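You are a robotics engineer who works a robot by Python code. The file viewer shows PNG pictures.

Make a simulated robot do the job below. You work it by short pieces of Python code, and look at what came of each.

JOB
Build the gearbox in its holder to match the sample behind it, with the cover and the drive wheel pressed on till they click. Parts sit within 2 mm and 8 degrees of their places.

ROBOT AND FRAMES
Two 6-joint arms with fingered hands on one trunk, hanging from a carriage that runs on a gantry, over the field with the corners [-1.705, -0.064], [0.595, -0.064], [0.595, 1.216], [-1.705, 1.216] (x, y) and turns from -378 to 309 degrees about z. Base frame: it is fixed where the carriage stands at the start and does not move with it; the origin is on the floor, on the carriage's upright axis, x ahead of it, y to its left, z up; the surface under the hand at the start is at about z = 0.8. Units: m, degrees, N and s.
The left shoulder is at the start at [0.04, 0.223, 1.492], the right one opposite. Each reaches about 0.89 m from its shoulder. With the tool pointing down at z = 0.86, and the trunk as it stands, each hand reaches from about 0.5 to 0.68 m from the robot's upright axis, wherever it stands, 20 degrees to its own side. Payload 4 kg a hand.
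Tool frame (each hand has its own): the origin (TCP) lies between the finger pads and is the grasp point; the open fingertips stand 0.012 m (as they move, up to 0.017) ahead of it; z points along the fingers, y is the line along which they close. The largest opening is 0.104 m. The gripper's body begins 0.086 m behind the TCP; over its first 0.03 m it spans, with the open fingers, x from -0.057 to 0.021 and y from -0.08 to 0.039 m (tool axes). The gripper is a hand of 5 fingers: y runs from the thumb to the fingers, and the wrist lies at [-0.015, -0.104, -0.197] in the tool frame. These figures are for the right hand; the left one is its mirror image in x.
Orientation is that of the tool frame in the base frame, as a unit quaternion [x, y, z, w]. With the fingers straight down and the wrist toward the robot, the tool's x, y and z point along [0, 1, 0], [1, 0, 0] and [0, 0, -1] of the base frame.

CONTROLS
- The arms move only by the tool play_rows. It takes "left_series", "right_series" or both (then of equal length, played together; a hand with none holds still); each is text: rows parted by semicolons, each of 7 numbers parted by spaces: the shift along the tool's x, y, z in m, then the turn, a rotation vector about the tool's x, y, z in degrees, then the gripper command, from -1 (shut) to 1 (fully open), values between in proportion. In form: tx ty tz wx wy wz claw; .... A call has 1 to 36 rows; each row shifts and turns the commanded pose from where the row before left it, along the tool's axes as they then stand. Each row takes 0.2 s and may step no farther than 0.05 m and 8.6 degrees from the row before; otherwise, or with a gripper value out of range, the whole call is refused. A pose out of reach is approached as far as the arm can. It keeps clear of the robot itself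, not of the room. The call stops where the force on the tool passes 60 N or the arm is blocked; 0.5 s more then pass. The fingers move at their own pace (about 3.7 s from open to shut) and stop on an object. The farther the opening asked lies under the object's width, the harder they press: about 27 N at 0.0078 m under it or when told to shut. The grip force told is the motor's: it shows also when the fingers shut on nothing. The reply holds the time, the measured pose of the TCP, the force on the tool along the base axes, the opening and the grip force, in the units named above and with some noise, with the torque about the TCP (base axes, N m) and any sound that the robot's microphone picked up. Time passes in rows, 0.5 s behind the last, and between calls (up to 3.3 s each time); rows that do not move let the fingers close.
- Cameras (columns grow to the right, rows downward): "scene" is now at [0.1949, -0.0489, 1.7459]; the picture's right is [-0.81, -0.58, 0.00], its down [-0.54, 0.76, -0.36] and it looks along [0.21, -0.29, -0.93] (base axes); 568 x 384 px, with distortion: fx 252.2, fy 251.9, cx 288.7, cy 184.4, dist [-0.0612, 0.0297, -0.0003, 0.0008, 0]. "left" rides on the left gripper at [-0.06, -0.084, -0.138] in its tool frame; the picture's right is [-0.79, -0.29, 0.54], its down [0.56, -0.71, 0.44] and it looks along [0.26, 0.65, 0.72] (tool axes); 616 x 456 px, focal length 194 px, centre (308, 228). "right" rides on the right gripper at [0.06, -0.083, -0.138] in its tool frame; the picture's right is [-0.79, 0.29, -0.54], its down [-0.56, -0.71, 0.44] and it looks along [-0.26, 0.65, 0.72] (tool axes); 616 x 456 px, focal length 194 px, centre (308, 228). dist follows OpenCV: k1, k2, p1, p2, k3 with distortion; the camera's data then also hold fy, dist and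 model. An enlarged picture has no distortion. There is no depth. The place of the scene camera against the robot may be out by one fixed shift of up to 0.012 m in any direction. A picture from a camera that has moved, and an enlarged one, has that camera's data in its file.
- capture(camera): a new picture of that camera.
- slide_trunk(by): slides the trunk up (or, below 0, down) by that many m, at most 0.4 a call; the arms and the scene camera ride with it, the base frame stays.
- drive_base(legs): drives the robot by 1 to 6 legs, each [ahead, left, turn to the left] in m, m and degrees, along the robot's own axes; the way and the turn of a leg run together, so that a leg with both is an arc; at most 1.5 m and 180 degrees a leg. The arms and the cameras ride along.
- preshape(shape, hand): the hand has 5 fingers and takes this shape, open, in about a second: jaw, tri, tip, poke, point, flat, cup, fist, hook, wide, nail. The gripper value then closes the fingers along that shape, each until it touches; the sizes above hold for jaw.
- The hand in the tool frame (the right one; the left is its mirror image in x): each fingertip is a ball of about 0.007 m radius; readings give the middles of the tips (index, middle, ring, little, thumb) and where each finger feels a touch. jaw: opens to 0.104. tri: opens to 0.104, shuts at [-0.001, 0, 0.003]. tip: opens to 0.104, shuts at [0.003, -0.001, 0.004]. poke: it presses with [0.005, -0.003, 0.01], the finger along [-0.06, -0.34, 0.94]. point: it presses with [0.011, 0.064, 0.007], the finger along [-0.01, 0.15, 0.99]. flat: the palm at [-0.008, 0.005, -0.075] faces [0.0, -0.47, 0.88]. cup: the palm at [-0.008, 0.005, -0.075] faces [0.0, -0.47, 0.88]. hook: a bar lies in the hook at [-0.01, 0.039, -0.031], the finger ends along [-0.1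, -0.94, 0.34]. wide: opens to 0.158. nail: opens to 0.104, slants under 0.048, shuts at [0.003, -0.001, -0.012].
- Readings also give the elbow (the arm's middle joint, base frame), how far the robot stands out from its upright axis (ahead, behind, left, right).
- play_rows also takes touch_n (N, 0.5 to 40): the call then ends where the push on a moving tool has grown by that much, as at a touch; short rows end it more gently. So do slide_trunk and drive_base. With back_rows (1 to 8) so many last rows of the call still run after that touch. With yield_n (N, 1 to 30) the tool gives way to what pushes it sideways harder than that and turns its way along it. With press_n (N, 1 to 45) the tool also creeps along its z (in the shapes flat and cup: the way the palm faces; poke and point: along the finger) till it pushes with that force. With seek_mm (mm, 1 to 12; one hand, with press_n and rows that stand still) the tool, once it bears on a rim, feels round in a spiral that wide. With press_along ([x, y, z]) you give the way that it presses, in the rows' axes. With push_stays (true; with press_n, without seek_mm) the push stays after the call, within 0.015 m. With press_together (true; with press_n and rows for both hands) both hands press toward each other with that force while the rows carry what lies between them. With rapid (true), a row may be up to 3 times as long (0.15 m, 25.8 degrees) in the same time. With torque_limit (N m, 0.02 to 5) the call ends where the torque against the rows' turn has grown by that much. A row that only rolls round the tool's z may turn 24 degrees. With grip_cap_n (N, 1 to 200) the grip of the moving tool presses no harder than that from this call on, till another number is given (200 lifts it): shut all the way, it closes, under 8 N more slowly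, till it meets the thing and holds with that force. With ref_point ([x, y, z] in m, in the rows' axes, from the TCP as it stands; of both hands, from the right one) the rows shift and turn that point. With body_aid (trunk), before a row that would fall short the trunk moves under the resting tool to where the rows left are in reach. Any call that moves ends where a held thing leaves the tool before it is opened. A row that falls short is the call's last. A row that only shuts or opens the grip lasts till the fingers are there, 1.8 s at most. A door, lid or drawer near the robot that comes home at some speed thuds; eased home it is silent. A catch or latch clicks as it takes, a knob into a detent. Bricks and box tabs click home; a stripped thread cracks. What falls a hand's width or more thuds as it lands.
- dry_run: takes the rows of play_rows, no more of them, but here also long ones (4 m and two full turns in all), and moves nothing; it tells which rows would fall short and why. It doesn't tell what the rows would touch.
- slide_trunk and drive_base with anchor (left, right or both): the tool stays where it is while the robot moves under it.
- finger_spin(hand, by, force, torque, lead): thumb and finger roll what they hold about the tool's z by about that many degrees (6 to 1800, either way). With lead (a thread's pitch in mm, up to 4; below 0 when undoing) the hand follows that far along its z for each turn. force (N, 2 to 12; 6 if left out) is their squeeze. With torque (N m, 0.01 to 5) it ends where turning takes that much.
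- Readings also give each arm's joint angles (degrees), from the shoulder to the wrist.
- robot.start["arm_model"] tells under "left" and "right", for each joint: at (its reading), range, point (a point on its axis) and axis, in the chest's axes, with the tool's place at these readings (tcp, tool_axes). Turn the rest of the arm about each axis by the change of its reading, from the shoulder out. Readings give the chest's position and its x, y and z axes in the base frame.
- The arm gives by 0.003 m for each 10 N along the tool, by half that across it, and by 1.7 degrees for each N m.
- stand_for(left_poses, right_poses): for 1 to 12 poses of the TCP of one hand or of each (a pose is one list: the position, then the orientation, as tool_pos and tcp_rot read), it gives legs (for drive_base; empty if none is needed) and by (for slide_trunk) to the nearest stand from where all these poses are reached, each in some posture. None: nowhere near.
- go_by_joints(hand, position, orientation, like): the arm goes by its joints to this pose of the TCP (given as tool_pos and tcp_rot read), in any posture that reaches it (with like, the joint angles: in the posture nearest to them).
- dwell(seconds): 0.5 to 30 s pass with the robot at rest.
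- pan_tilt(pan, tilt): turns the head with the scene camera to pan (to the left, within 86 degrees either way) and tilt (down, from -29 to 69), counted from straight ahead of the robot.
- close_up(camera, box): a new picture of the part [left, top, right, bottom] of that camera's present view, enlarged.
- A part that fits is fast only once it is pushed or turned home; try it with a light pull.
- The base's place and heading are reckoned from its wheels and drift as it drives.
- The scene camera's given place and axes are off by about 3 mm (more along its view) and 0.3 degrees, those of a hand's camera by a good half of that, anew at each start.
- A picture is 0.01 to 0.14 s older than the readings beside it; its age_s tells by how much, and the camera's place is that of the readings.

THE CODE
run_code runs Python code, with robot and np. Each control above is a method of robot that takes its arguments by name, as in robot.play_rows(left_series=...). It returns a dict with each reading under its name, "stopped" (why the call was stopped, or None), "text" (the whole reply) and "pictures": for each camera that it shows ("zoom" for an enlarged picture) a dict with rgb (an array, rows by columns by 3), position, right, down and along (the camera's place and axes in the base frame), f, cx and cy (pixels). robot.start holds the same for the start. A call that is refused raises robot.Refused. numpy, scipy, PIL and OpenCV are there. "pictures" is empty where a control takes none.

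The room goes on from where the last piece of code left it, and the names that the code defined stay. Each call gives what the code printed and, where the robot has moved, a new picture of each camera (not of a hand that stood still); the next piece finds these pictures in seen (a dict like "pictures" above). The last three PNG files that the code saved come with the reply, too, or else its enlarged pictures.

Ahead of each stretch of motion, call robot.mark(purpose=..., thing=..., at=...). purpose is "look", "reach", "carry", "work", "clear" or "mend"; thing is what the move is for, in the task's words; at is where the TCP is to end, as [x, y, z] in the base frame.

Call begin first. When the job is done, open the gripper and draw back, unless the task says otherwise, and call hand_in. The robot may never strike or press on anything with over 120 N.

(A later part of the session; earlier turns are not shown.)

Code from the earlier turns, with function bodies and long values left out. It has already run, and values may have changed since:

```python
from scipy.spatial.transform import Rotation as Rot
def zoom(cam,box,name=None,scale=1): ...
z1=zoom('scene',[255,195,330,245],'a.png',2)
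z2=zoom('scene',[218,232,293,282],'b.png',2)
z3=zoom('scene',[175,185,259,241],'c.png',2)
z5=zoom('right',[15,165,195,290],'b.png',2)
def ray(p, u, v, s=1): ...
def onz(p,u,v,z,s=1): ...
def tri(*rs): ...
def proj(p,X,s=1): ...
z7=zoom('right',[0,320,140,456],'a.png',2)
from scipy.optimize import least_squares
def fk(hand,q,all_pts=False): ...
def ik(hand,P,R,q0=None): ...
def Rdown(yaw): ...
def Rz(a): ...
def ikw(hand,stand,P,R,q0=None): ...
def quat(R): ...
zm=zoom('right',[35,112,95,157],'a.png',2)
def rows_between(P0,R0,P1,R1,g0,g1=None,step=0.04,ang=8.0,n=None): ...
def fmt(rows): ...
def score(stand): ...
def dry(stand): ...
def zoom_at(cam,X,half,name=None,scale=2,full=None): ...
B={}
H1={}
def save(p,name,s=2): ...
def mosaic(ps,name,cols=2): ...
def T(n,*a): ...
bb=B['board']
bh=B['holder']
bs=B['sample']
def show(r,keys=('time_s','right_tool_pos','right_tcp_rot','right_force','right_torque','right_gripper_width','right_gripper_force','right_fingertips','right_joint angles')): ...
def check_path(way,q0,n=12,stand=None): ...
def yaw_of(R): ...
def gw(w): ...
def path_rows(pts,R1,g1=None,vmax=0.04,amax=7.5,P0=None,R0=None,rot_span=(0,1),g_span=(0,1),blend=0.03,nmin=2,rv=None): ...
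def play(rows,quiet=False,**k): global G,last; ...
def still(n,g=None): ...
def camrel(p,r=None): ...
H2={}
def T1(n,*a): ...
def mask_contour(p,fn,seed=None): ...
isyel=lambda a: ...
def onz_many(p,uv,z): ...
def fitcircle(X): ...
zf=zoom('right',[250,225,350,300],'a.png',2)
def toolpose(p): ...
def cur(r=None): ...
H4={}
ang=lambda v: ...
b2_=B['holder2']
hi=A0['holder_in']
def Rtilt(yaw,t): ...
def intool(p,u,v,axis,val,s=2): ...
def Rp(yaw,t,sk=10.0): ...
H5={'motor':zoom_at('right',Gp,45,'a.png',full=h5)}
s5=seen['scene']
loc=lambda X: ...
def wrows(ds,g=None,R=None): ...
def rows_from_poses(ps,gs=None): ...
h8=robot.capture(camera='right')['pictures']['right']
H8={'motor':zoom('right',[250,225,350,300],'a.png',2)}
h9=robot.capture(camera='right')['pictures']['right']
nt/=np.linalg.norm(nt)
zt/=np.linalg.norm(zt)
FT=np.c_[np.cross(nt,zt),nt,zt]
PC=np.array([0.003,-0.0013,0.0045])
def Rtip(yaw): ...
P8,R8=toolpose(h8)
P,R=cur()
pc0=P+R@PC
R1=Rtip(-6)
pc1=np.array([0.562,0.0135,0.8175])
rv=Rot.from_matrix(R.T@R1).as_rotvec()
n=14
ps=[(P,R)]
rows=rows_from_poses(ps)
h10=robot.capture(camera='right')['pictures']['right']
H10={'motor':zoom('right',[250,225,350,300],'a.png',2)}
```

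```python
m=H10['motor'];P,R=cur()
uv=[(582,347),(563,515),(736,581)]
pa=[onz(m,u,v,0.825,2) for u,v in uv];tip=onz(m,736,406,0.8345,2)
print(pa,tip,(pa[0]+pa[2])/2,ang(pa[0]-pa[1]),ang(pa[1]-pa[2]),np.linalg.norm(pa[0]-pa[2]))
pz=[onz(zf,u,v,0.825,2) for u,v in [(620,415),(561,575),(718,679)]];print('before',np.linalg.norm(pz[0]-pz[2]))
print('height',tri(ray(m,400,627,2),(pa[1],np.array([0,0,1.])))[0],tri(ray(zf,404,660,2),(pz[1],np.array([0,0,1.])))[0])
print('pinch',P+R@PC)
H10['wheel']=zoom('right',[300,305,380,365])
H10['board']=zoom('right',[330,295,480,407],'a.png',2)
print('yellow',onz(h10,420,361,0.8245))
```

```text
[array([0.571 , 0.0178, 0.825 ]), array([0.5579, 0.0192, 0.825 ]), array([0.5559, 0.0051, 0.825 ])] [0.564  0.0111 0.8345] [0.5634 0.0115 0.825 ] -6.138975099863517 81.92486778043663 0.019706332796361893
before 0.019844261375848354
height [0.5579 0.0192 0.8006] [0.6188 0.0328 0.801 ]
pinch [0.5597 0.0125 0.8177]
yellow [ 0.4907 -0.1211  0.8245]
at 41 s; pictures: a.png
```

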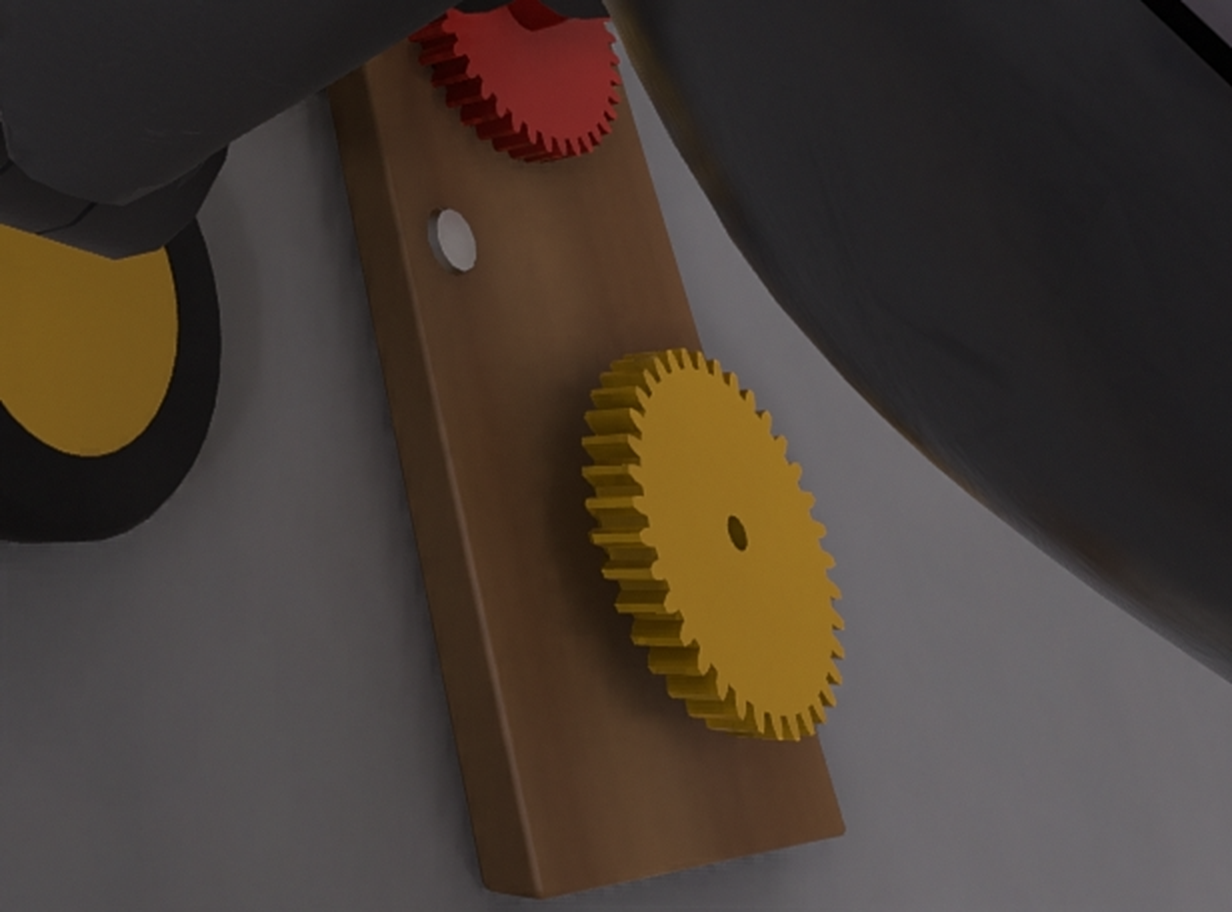

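```python
R1=Rtip(-7);tg=np.array([0.5637,0.0113,0.817])-R1@PC
robot.mark(purpose='mend',thing='motor',at=list(tg+[0,0,0.005]))
rows=path_rows([tg],R1,gw(0.027),nmin=2)+still(1,gw(0.027))+still(4,-1)+wrows([[0,0,0.002],[0,0,0.003]],-1,R1)
r=play(rows,grip_cap_n=4)
h11=robot.capture(camera='right')['pictures']['right'];print(toolpose(h11)[0])
H11={'motor':zoom('right',[250,225,350,300],'a.png',2)}
```

```text
time_s: 43.9
right_tool_pos: [0.5619, 0.0084, 0.8244]
right_tcp_rot: [0.823, 0.567, 0.023, 0.02]
right_force: [-0.1, -0.1, 0.7]
right_torque: [0.02, -0.02, 0.02]
right_gripper_width: 0.0162
right_gripper_force: 4.3
right_fingertips: [[0.0063, 0.0128, 0.0041], [-0.0109, -0.0039, -0.0553], [-0.0276, -0.006, -0.0622], [-0.042, -0.0085, -0.0673], [0.0005, -0.0164, 0.0026]]
right_touch: [[0.0064, 0.0081, 0.0041], -, -, -, [-0.0001, -0.0111, 0.003]]
right_joint angles: [-7.2, 6.3, 0.0, 79.1, 15.4, -32.1, -11.7]
right joints allow a turn about the tool's z of: [160.0, -120.0]
chest position: [0.3166, 0.4643, 1.4923]
[0.5621 0.009  0.8254]
at 44 s; pictures: scene, right, a.png
```

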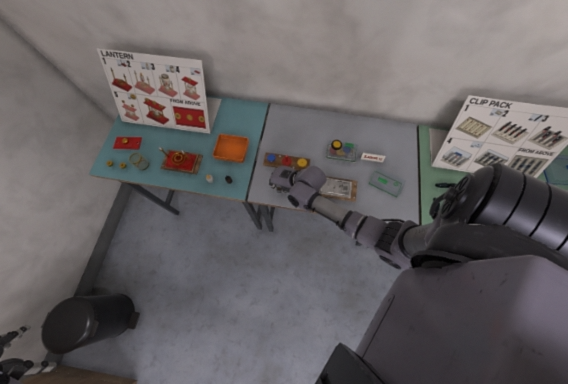

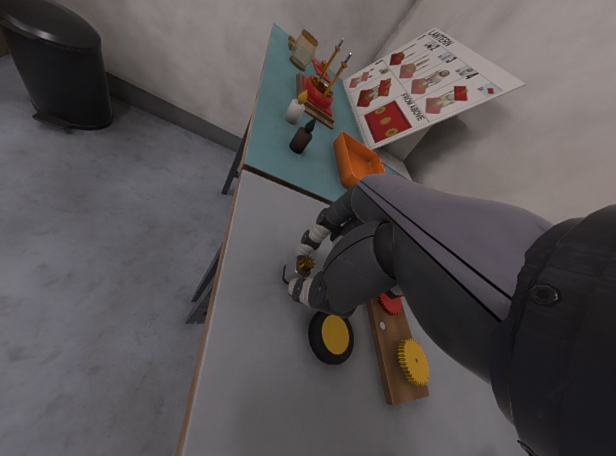

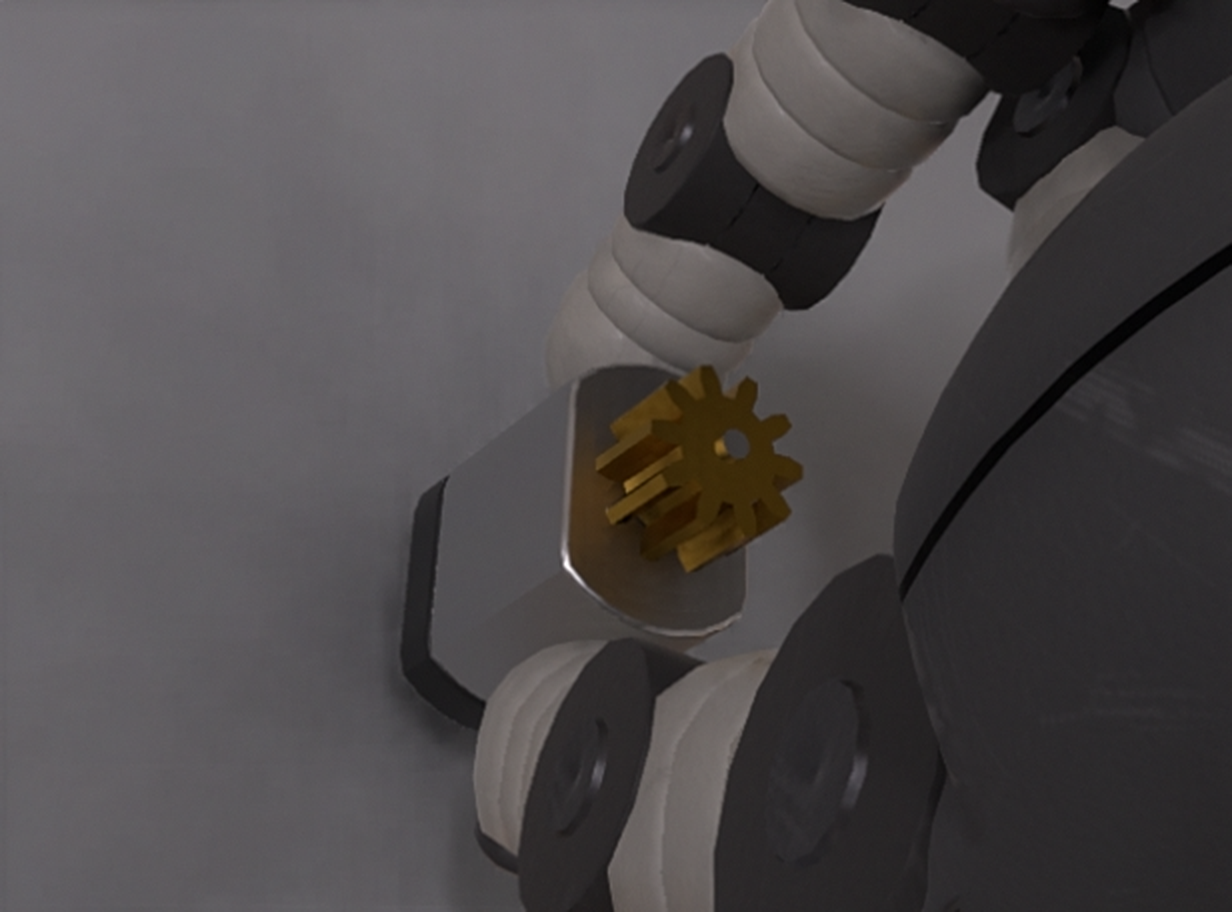

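```python
P,R=cur()
R1=Rtip(-92.5);tg=np.array([0.3085,-0.039,0.851])-R1@PC
robot.mark(purpose='carry',thing='motor',at=list(tg))
rows=path_rows([(P[0],P[1],0.85),(0.36,0.0,0.872),(tg[0],tg[1],0.875),tg],R1,vmax=0.02,amax=6,rot_span=(0.05,0.85),blend=0.03)
print(len(rows),robot.dry_run(right_series=fmt(rows))['text'][:100])
r=play(rows)
h12=robot.capture(camera='right')['pictures']['right'];print(toolpose(h12),tg)
H12={'motor':zoom('right',[250,225,350,300],'a.png',2)}
H12['all']=zoom_at('right',(0.36,-0.04,0.815),110,'b.png',full=h12)
B['hand12']=zoom_at('scene',(0.32,-0.04,0.825),16,'c.png',full=s5)
```

```text
24 every row is in reach
right fingertips at the last pose, as now bent (base frame): [[0.309, -0.055, 
time_s: 49.1
right_tool_pos: [0.3059, -0.0411, 0.853]
right_tcp_rot: [0.989, -0.142, 0.005, 0.031]
right_force: [0.3, 0.5, -0.8]
right_torque: [0.02, -0.02, 0.03]
right_gripper_width: 0.0162
right_gripper_force: 4.3
right_fingertips: [[0.0063, 0.0128, 0.0041], [-0.0109, -0.0039, -0.0553], [-0.0276, -0.006, -0.0622], [-0.0416, -0.0082, -0.0685], [0.0005, -0.0164, 0.0026]]
right_touch: [[0.0062, 0.0078, 0.0043], -, -, -, [0.0014, -0.0112, 0.003]]
right_joint angles: [-29.9, 12.7, 0.0, 89.6, -34.2, -60.7, 105.0]
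right joints allow a turn about the tool's z of: [90.0, -70.0]
chest position: [0.3167, 0.4643, 1.4923]
(array([ 0.3081, -0.0395,  0.8543]), array([[ 0.9595, -0.2819, -0.0013],
       [-0.2814, -0.9576, -0.0612],
       [ 0.016 ,  0.059 , -0.9981]])) [ 0.3053 -0.0391  0.8555]
at 49 s; pictures: scene, right, a.png, b.png, c.png
```

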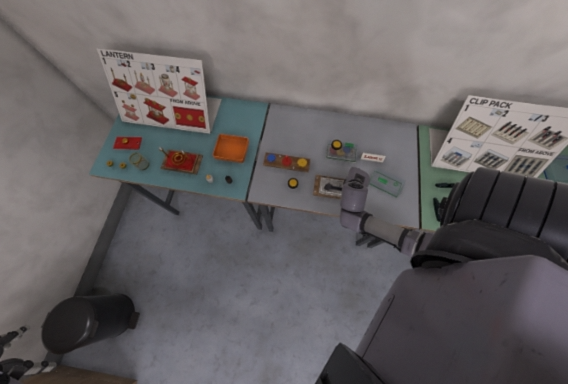

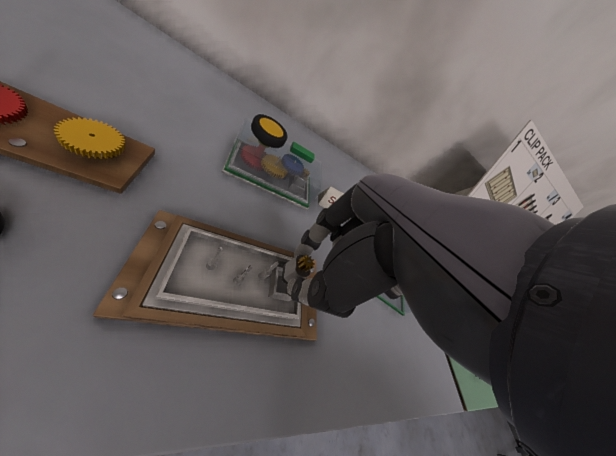

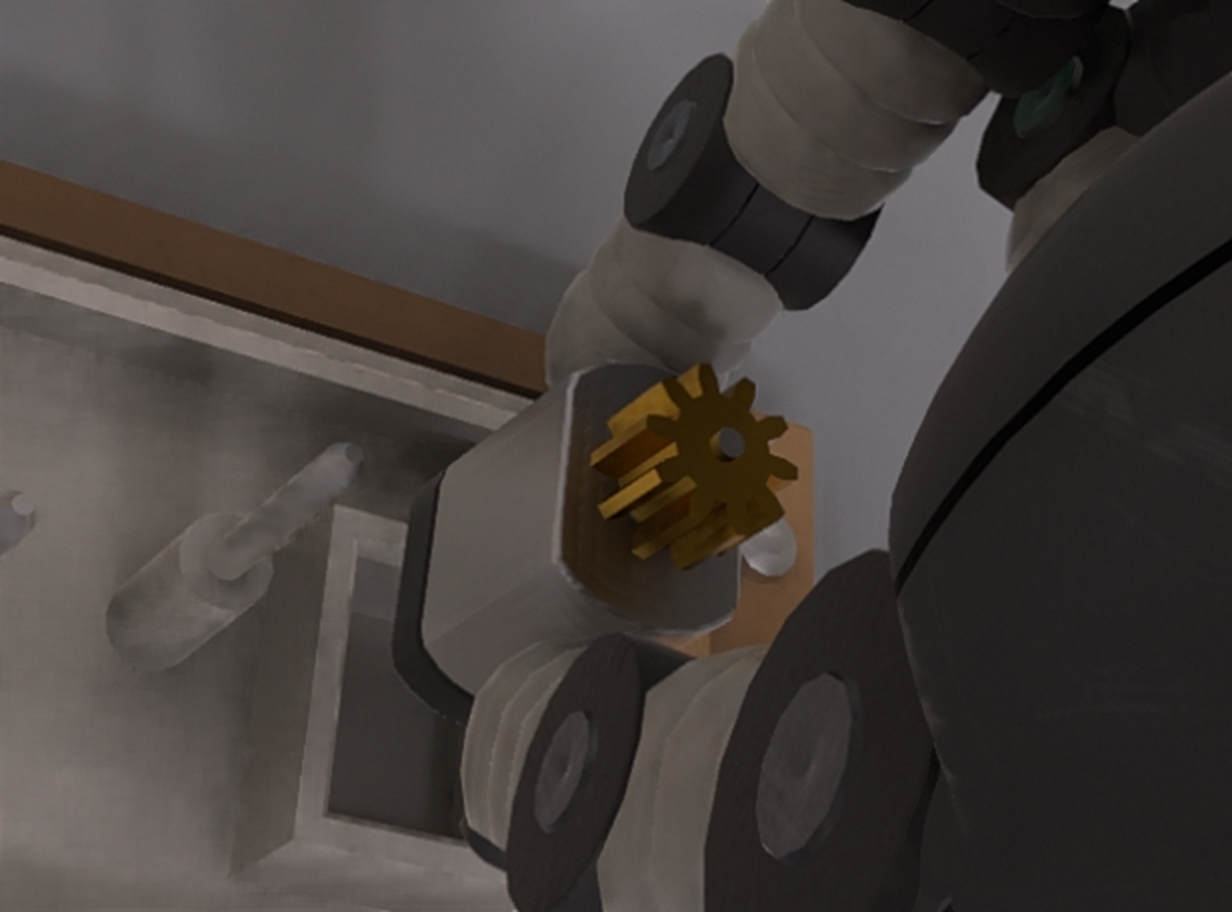

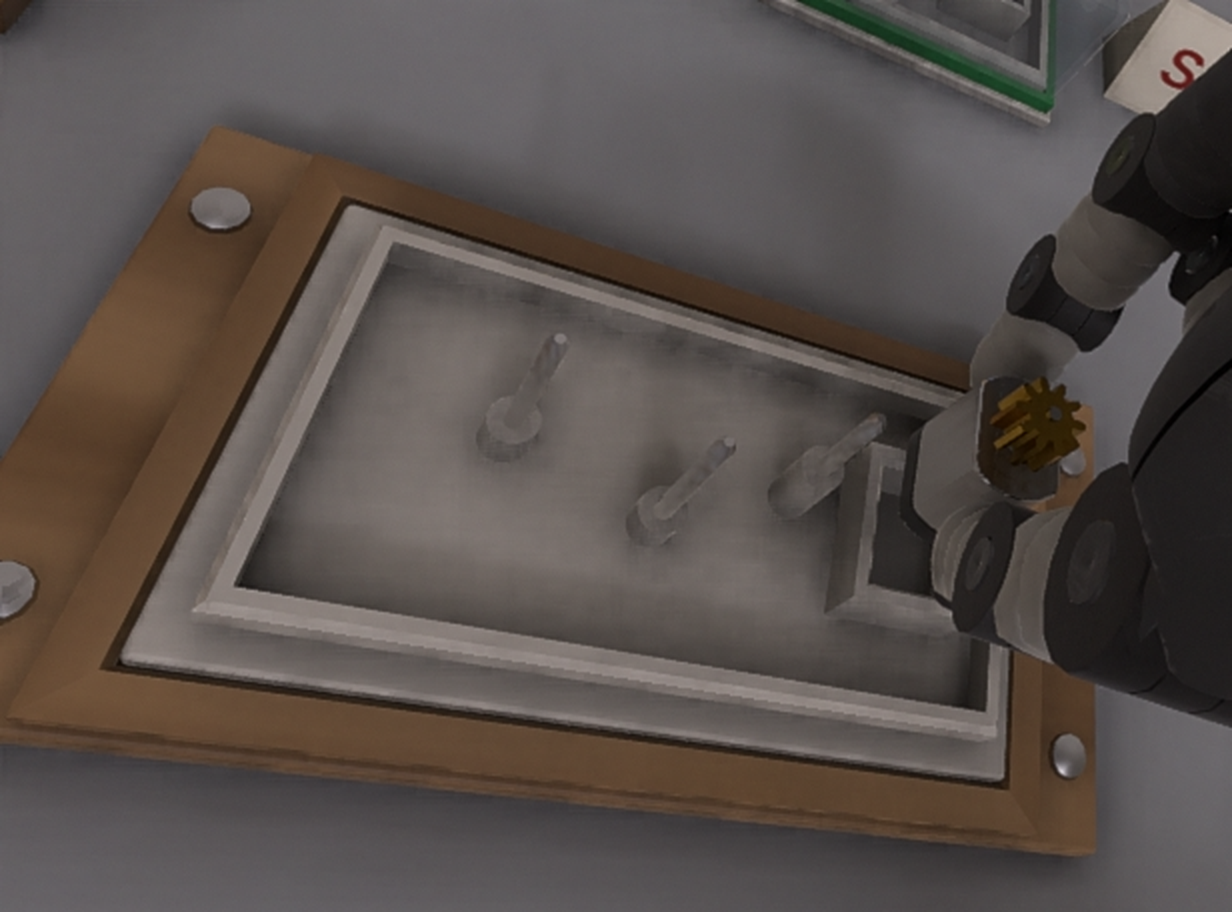

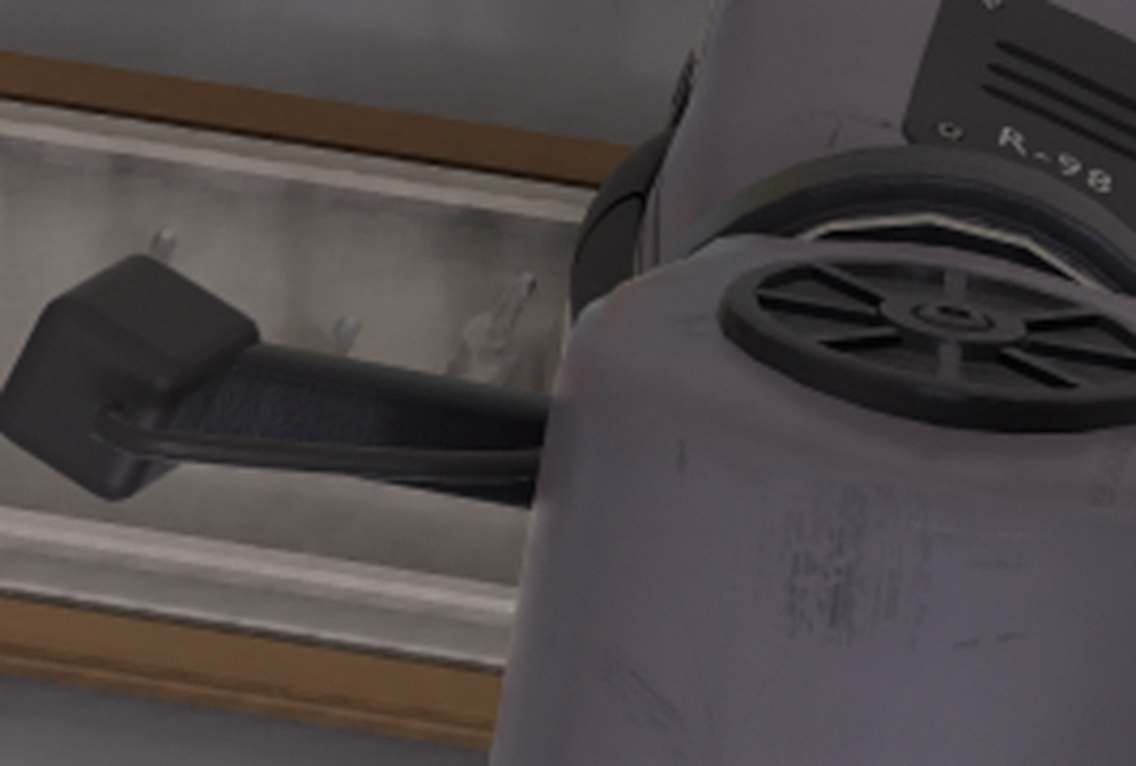

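```python
H12['board']=zoom('right',[0,80,160,198],'a.png',2)
H12['sample']=zoom('right',[205,108,345,212],'b.png',2)
H12['pins']=zoom('right',[198,235,298,309],'c.png',2)
```

```text
at 49 s; pictures: a.png, b.png, c.png
```

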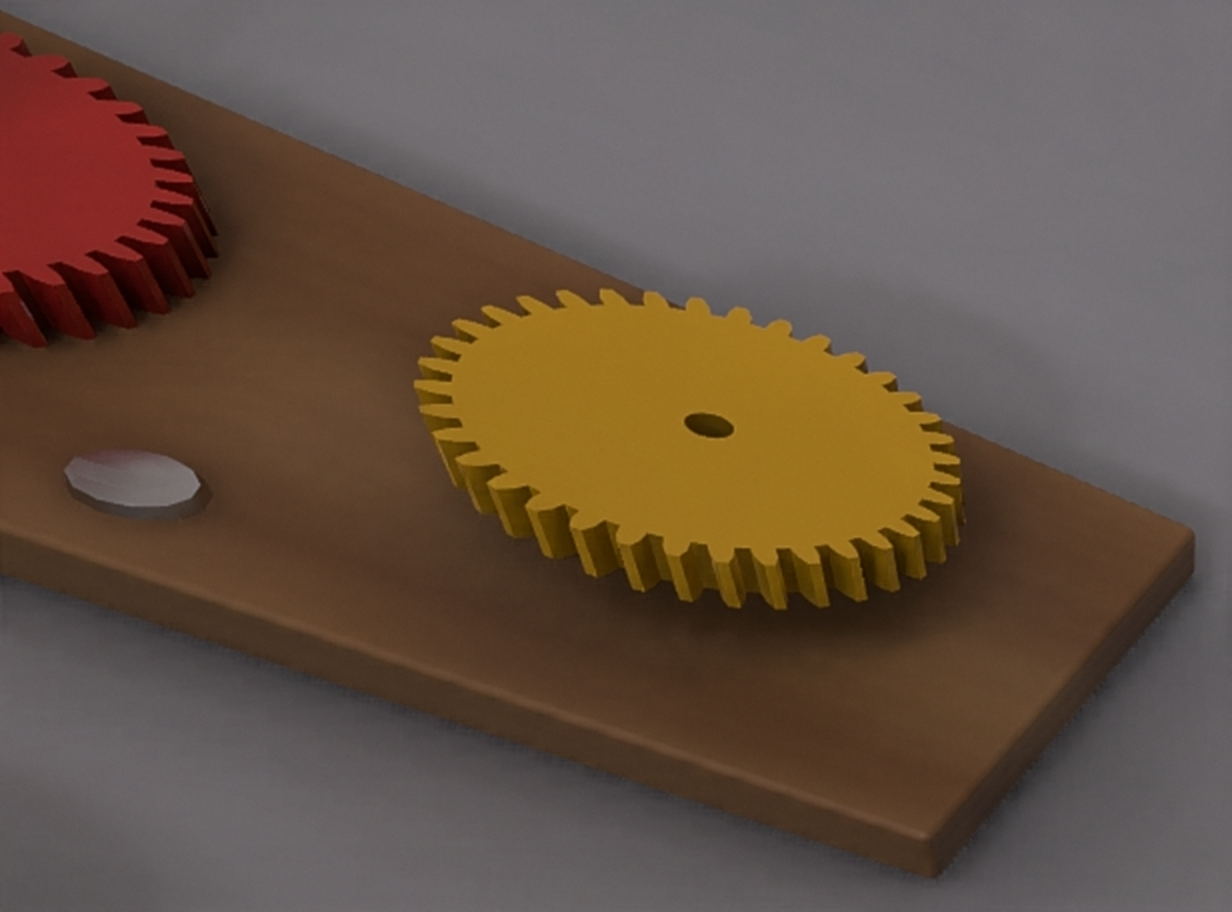

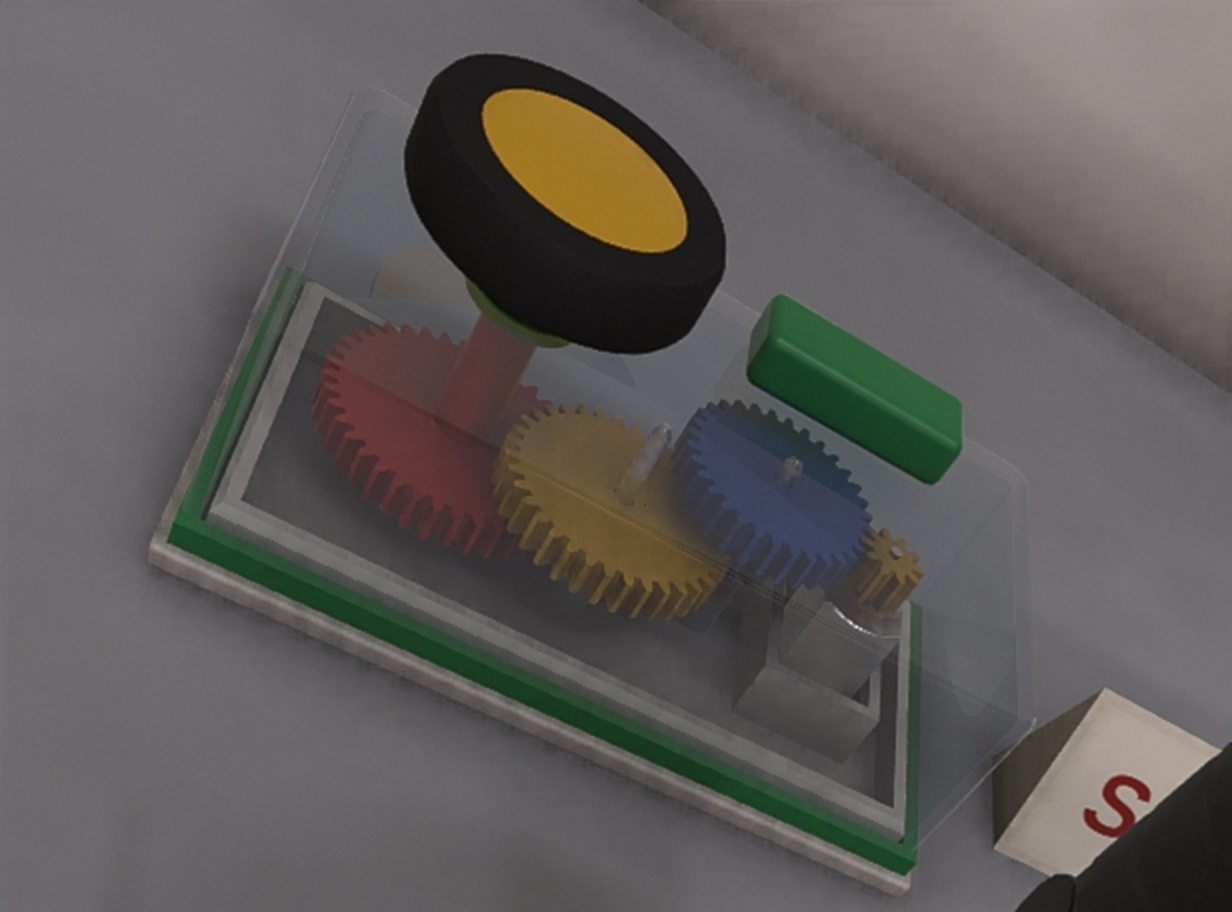

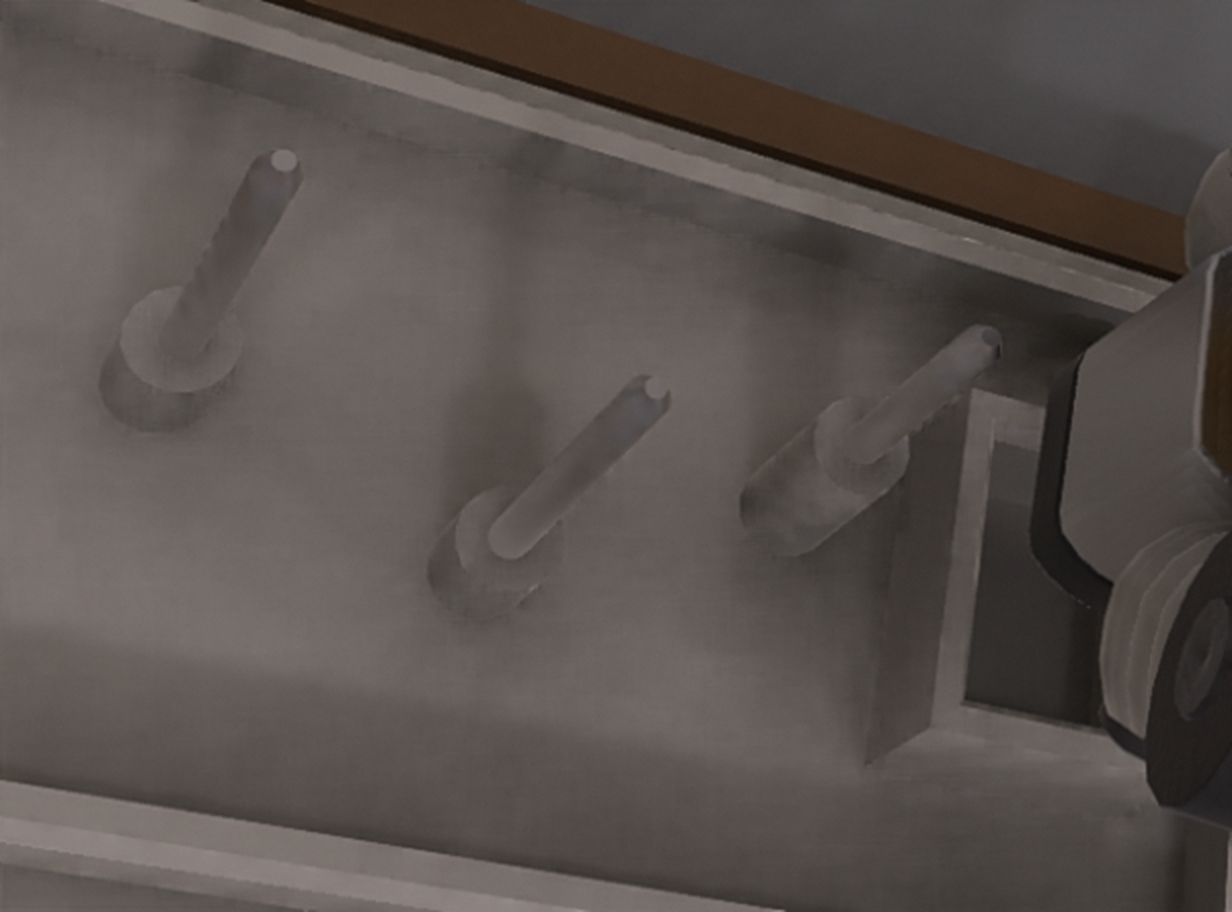

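```python
OBS=[]  # view, pic, name, u, v, scale, sigma(px at that scale)
def ob(view,p,s,sig=1.5,**kw):
    for n,(u,v) in kw.items(): OBS.append((view,p,n,u,v,s,sig*(2 if n[:2] in('bc','bs','sc','pl') else 1)))
ob('S0',z3,2,blue=(482,166),yellow=(824,418),redtop=(621,257),bc1=(357,205),bc2=(492,53),bc3=(986,408),bc4=(854,577),m0=(88,567),bs1=(701,426),bs2=(628,188))
ob('S0',z2,2,sc1=(369,99),sc2=(218,297),sc3=(879,481),sc4=(731,693),plPM=(432,111),plMM=(841,420),plMP=(666,675),plPP=(248,354),rPM=(433,159),rPP=(295,343),rMP=(655,618),rMM=(791,427))
ob('S0',hi,2,2,pr=(367,203),py=(471,361),pb=(645,397),kPM=(757,406),kMM=(885,502),kMP=(763,666),kPP=(638,568),rPP=(131,300),rMM=(981,449))
ob('S0',z1,2,s_pb=(474,429),s_m=(530,497),s_rMP=(526,650),s_rPP=(172,391))
ob('S1',bb,2,blue=(335,203),yellow=(823,280),redtop=(577,181),m0=(191,722),bc1=(205,318),bc4=(921,426),bc2=(249,120),bs1=(686,357),bs2=(473,179))
ob('S1',bh,2,sc1=(203,212),sc2=(169,464),plPM=(277,194),plPP=(239,501),plMP=(843,593),rPM=(318,222),rPP=(290,453),pr=(441,290))
ob('S1',bs,2,2,s_pb=(673,334),s_m=(795,388),s_py=(531,370),s_rMP=(853,625))
ob('S4',b2_,2,pr=(425,261),py=(561,322),pb=(691,292),kPM=(721,308),kMM=(841,327),kMP=(830,463),kPP=(705,445),plPM=(236,150),plMM=(917,252),plMP=(888,609),plPP=(191,503),sc1=(151,172),sc2=(112,462),sc3=(993,300),sc4=(971,596),rPM=(284,183),rPP=(250,448),rMP=(855,543),rMM=(876,274))
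ob('h0',z5,2,blue=(908,197),yellow=(387,571),redtop=(655,282),bc1=(896,108),bc2=(1098,234),bc3=(416,794),bc4=(68,643),bs1=(458,434),bs2=(891,353))
ob('h0',zm,2,3,m0=(437,299))
ob('h0',z7,2,s_rPP=(211,134),s_rPM=(546,252))
ob('h1',H1['motor'],1,m0=(297,186));ob('h1',H1['blue'],1,blue=(301,208),bc1=(121,51),bc2=(419,56),bs2=(374,401));ob('h1',H1['red'],1,redtop=(346,203));ob('h1',H1['yellow'],1,yellow=(302,201),bc3=(446,387))
ob('h1',H1['board'],2,bs1=(516,594))
ob('h2',H2['motor'],1,m0=(369,195));ob('h2',H2['blue'],1,blue=(332.5,350),bc2=(429,334),bc1=(295,72))
ob('h4',H4['board'],2,blue=(1106,405),yellow=(345,712),redtop=(962,597),bc1=(1101,144),bc2=(1192,561),bc4=(47,432),bs1=(519,386))
ob('h4',H4['all'],2,pr=(712,413),kPP=(66,307),kPPb=(125,313),plPP=(1117,93),plPM=(1020,652),rPP=(1042,146),rPM=(954,597),sc1=(1158,566))
ob('h4',H4['pocket'],2,2,py=(795,157),kPP=(131,60),kPPb=(250,71))
ob('h5',H5['board'],2,blue=(448,264),redtop=(1035,240),bc1=(80,424),bc2=(338,167),bs2=(750,383))
ob('h10',H10['board'],2,yellow=(737,532),bc4=(537,895),bc3=(846,831),bs1=(456,239))
ob('h12',H12['board'],2,yellow=(709,425),bc4=(929,838),bc3=(1194,531),bs1=(133,478))
ob('h12',H12['all'],2,sc1=(220,207),sc4=(1070,755),plPM=(349,204),plPP=(120,661),plMP=(1004,781),rPM=(394,242),rPP=(235,585),rMP=(986,712))
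ob('h12',H12['pins'],2,pr=(283,160),py=(656,388),pb=(990,336),kPM=(972,388),kPP=(932,727),kPPb=(864,765))
ob('h12',H12['sample'],2,s_m=(896,550),s_pb=(795,463),s_py=(664,428),s_rPP=(241,501),s_rPM=(326,297),s_rMP=(893,807))
def corr(p,x):
    q=dict(p);Rm=Rot.from_rotvec(x[3:6]).as_matrix()
    q['position']=p['position']+x[:3]
    for k in('right','down','along'):q[k]=Rm@p[k]
    return q
LEVEL=[['rPM','rPP','rMP','rMM'],['plPM','plPP','plMP','plMM'],['kPM','kPP','kMP','kMM'],['bc1','bc2','bc3','bc4'],['sc1','sc2','sc3','sc4'],['bs1','bs2'],['s_rPP','s_rPM','s_rMP']]
def BA(verbose=True):
    global LM,VC
    views=sorted({o[0] for o in OBS});names=sorted({o[2] for o in OBS if len({k[0] for k in OBS if k[2]==o[2]})>1})
    O=[o for o in OBS if o[2] in names]
    X0=np.array([tri(*[ray(o[1],o[3],o[4],o[5]) for o in O if o[2]==n])[0] for n in names])
    vi=np.array([views.index(o[0]) for o in O]);ni=np.array([names.index(o[2]) for o in O])
    C=np.array([o[1]['position'] for o in O]);A=np.array([[o[1][k] for k in('right','down','along')] for o in O])
    fs=np.array([o[1]['f']*o[5] for o in O]);sg=np.array([o[6] for o in O])
    xy=np.array([[((o[3]+.5)/o[5]-.5-o[1]['cx'])/o[1]['f'],((o[4]+.5)/o[5]-.5-o[1]['cy'])/o[1]['f']] for o in O])
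    pri=np.array([[0.008]*3+[0.006]*3 if v[0]=='S' else ([0.005,0.005,0.0015]+[0.003,0.003,0.01] if v=='h0' else [0.0015]*3+[0.003]*3) for v in views])
    nv=len(views)
    def f(x,split=False):
        V=x[:6*nv].reshape(-1,6)*1e-3;X=X0+x[6*nv:].reshape(-1,3)*1e-3
        d=Rot.from_rotvec(-V[vi,3:]).apply(X[ni]-C-V[vi,:3]);c=np.einsum('nij,nj->ni',A,d)
        e=(c[:,:2]/c[:,2:]-xy)*fs[:,None]
        if split:return V,X,e
        lv=[(X[names.index(n),2]-X[names.index(g[0]),2])/0.0001 for g in LEVEL for n in g[1:]]
        return np.r_[(e/sg[:,None]).ravel(),(V/pri).ravel(),lv]
    s=least_squares(f,np.zeros(6*nv+3*len(names)),loss='soft_l1',f_scale=2)
    V,X,e=f(s.x,True);LM=dict(zip(names,X));VC=dict(zip(views,V))
    if verbose:
        for v in views:print(v,(VC[v][:3]*1000).round(1),np.degrees(VC[v][3:]).round(2))
        print('; '.join('%s %s'%(n,LM[n]) for n in names))
    print('rms',np.sqrt((e**2).mean()),[(o[0],o[2],x.round(1)) for o,x in zip(O,e) if np.linalg.norm(x)>2.2*o[6]])
BA()
```

```text
S0 [ 4.2  3.9 -1. ] [-0.11  0.05 -0.05]
S1 [-1.1 -1.1 -0.6] [ 0.03 -0.05  0.03]
S4 [-1.6  0.7  0.6] [-0.02 -0.11 -0.02]
h0 [1.9 0.7 0.7] [ 0.06 -0.04 -0.  ]
h1 [-0.7 -0.  -0.3] [0.03 0.03 0.03]
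h10 [ 0.5  0.2 -0.7] [ 0.08 -0.02  0.06]
h12 [-0.6 -1.1  0.4] [-0.09 -0.08  0.01]
h2 [-0.   0.9  0.5] [ 0.05  0.   -0.04]
h4 [-0.1  0.2 -0.3] [-0.03  0.08 -0.06]
h5 [ 0.7 -0.4 -0.1] [-0.03 -0.06 -0.01]
bc1 [ 0.6499 -0.0879  0.8097]; bc2 [ 0.6502 -0.1471  0.8097]; bc3 [ 0.4616 -0.1477  0.8097]; bc4 [ 0.4615 -0.0882  0.8096]; blue [ 0.6198 -0.1174  0.8274]; bs1 [ 0.524  -0.0967  0.8115]; bs2 [ 0.5879 -0.1384  0.8115]; kMM [ 0.2984 -0.0511  0.8245]; kMP [ 0.2986 -0.0246  0.8245]; kPM [ 0.3204 -0.0511  0.8245]; kPP [ 0.3204 -0.0245  0.8245]; kPPb [ 0.3204 -0.0245  0.8127]; m0 [0.6258 0.0317 0.8368]; pb [ 0.3298 -0.043   0.8491]; plMM [ 0.2838 -0.0734  0.8112]; plMP [ 0.2833 -0.0036  0.8112]; plPM [ 0.4094 -0.0731  0.8112]; plPP [ 0.4089 -0.0031  0.8112]; pr [ 0.3763 -0.0412  0.849 ]; py [ 0.3517 -0.033   0.8496]; rMM [ 0.2922 -0.0646  0.8193]; rMP [ 0.292  -0.0121  0.8193]; rPM [ 0.4007 -0.0646  0.8193]; rPP [ 0.4005 -0.0119  0.8193]; redtop [ 0.5561 -0.1176  0.8601]; s_m [ 0.3    -0.1973  0.8405]; s_pb [ 0.3201 -0.2027  0.8421]; s_py [ 0.3422 -0.192   0.8431]; s_rMP [ 0.2823 -0.1714  0.8133]; s_rPM [ 0.3908 -0.2242  0.8133]; s_rPP [ 0.3908 -0.1714  0.8133]; sc1 [ 0.4243 -0.0669  0.8096]; sc2 [ 0.4241 -0.009   0.8096]; sc3 [ 0.2687 -0.0672  0.8096]; sc4 [ 0.2686 -0.0094  0.8096]; yellow [ 0.4921 -0.1177  0.8253]
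rms 0.8312416101198797 [('S0', 'rPP', array([-2. , -2.6]))]
at 49 s; pictures: none, as the robot has not moved
```

```python
ZT=0.8023
c1=corr(H1['motor'],VC['h1']);c2=corr(H2['motor'],VC['h2'])
Mm=[tri(ray(c1,*a),ray(c2,*b))[0] for a,b in [((219,190),(300,133)),((264,269),(255,240)),((378,205),(362,302))]]
Mm.append(onz(c2,172,288,ZT+0.0003));Mm.append(LM['m0'])
print([(Rz(-35.6)@(x-[*LM['m0'][:2],ZT])*1000).round(1) for x in Mm])
MOD=np.array([[6.7,7.3,24.7],[-6.7,7.3,24.7],[-6.7,-7.3,24.7],[-6.7,7.6,0.3],[0,0,34.5],[6.7,7.5,5],[-6.7,7.5,5]])*1e-3
def fitmotor(p,uv,c0,yaw0,sz=0.001,stilt=5):
    def f(x):
        Rm=Rot.from_rotvec(np.radians([x[3],x[4],0])).as_matrix()@Rz(x[5])
        return np.r_[((proj(p,MOD[:len(uv)]@Rm.T+x[:3]*1e-3,2)-uv)/2).ravel(),(x[2]*1e-3-c0[2])/sz,x[3]/stilt,x[4]/stilt]
    s=least_squares(f,np.r_[np.array(c0)*1e3,0,0,yaw0]);return s.x.round(2),s.fun.round(1)
c10=corr(H10['motor'],VC['h10'])
print('on table',fitmotor(c10,np.array([(582,347),(563,515),(736,581),(400,627),(736,406),(454,441),(428,611)]),(0.564,0.011,ZT),-7))
print('pinch then',(lambda P,R:P+R@PC)(*toolpose(c10)))
c12=corr(H12['motor'],VC['h12'])
P,R=toolpose(c12);print('pinch now',P+R@PC)
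for sz in(0.001,0.01):print(fitmotor(c12,np.array([(571,379),(556,559),(736,614),(393,664),(731,443),(446,468),(423,644)]),(0.31,-0.038,(P+R@PC)[2]-0.0145),-90,sz))
```

```text
[array([ 6.2,  7.1, 25. ]), array([-6.8,  6.9, 25.7]), array([-6.7, -7.1, 24.9]), array([-6.7,  6.7,  0.3]), array([ 0. ,  0. , 34.5])]
on table (array([563.83,  11.96, 800.74,  -1.06,  -0.36,  -6.86]), array([ 0.2, -1.4, -1.6,  0.6,  2.7, -0.9, -0.9,  0.2, -0.1,  1.2,  0.2,  1.8, -0.3, -1.6, -1.6, -0.2, -0.1]))
pinch then [0.5604 0.013  0.8169]
pinch now [ 0.3109 -0.0407  0.8502]
(array([310.97, -41.55, 835.2 ,  -1.97,   1.51, -91.18]), array([ 0.5, -0.9, -1.2, -0. ,  2.2, -0.6,  0.1, -1.3, -0.4,  1.1, -0.6,  2.1, -0.5, -0.3, -0.5, -0.4,  0.3]))
(array([310.82, -41.7 , 834.85,  -1.9 ,   1.4 , -91.16]), array([ 0.5, -0.7, -1.1, -0.1,  2. , -0.7,  0.1, -1.4, -0.4,  1.2, -0.7,  2.3, -0.4, -0.4, -0.1, -0.4,  0.3]))
at 49 s; pictures: none, as the robot has not moved
```

```python
robot.mark(purpose='carry',thing='motor',at=[0.306,-0.0365,0.836])
r=play(wrows([[-0.001,0.0016,-0.002]]*2+[[0,0,-0.003]]*2+[[0,0,-0.002]]*3+[[0,0,-0.0015],[0,0,-0.001]]),touch_n=2.5)
h13=robot.capture(camera='right')['pictures']['right'];print(toolpose(h13)[0])
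H13={'motor':zoom('right',[250,225,350,300],'a.png',2)}
```

```text
time_s: 51.3
right_tool_pos: [0.3031, -0.0382, 0.8348]
right_tcp_rot: [0.989, -0.142, 0.004, 0.031]
right_force: [0.2, 0.0, 0.0]
right_torque: [0.01, 0.01, 0.01]
right_gripper_width: 0.0161
right_gripper_force: 3.7
right_fingertips: [[0.0063, 0.0128, 0.0041], [-0.0109, -0.0039, -0.0553], [-0.0276, -0.006, -0.0622], [-0.0416, -0.0082, -0.0685], [0.0005, -0.0164, 0.0026]]
right_touch: [[0.0068, 0.0075, 0.0035], -, -, -, [0.0021, -0.0112, 0.003]]
right_joint angles: [-28.7, 11.7, 0.0, 85.0, -36.3, -57.8, 107.1]
right joints allow a turn about the tool's z of: [90.0, -60.0]
chest position: [0.3166, 0.4643, 1.4923]
[ 0.3042 -0.035   0.8364]
at 51 s; pictures: scene, right, a.png
```

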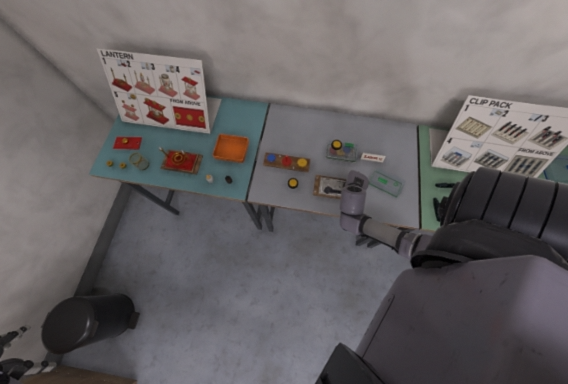

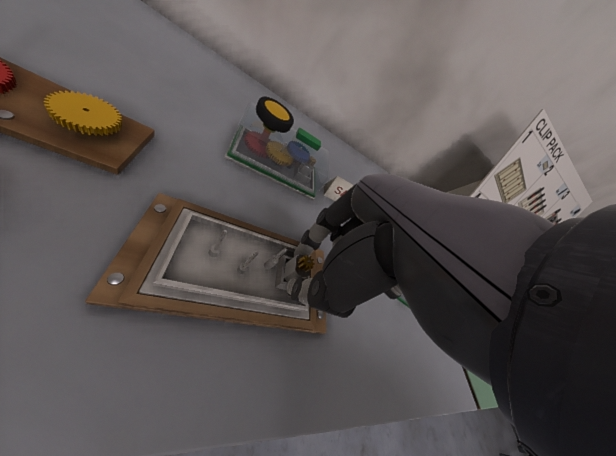

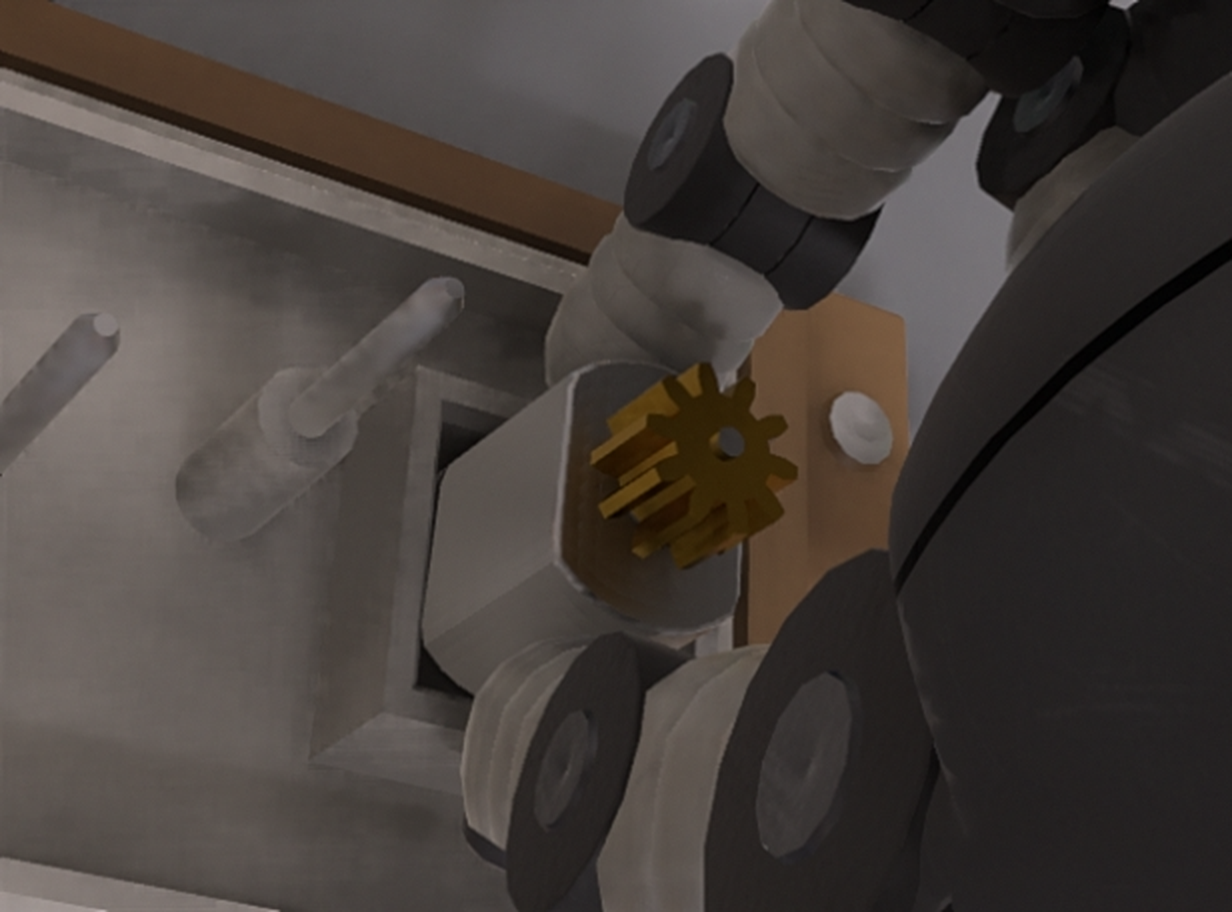

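```python
robot.mark(purpose='clear',thing='motor',at=[0.305,-0.036,0.866])
r=play(still(2,gw(0.032))+wrows([[0,0,0.006],[0,0,0.012],[0,0,0.012]],gw(0.032)))
h14=robot.capture(camera='right')['pictures']['right'];print(toolpose(h14)[0])
H14={'motor':zoom_at('right',(0.325,-0.04,0.83),50,'a.png',full=h14)}
```

```text
time_s: 53.8
right_tool_pos: [0.3042, -0.036, 0.8656]
right_tcp_rot: [0.989, -0.142, 0.005, 0.031]
right_force: [0.0, 0.5, 0.4]
right_torque: [-0.01, 0.04, -0.04]
right_gripper_width: 0.0314
right_gripper_force: 0.0
right_fingertips: [[0.007, 0.0217, 0.0035], [-0.0096, -0.0046, -0.0478], [-0.0258, -0.0067, -0.0566], [-0.043, -0.0085, -0.0623], [0.0001, -0.0239, 0.0029]]
right_joint angles: [-31.4, 12.8, 0.0, 92.8, -33.7, -62.4, 104.2]
right joints allow a turn about the tool's z of: [90.0, -70.0]
chest position: [0.3167, 0.4643, 1.4923]
[ 0.3061 -0.0351  0.8663]
at 54 s; pictures: scene, right, a.png
```

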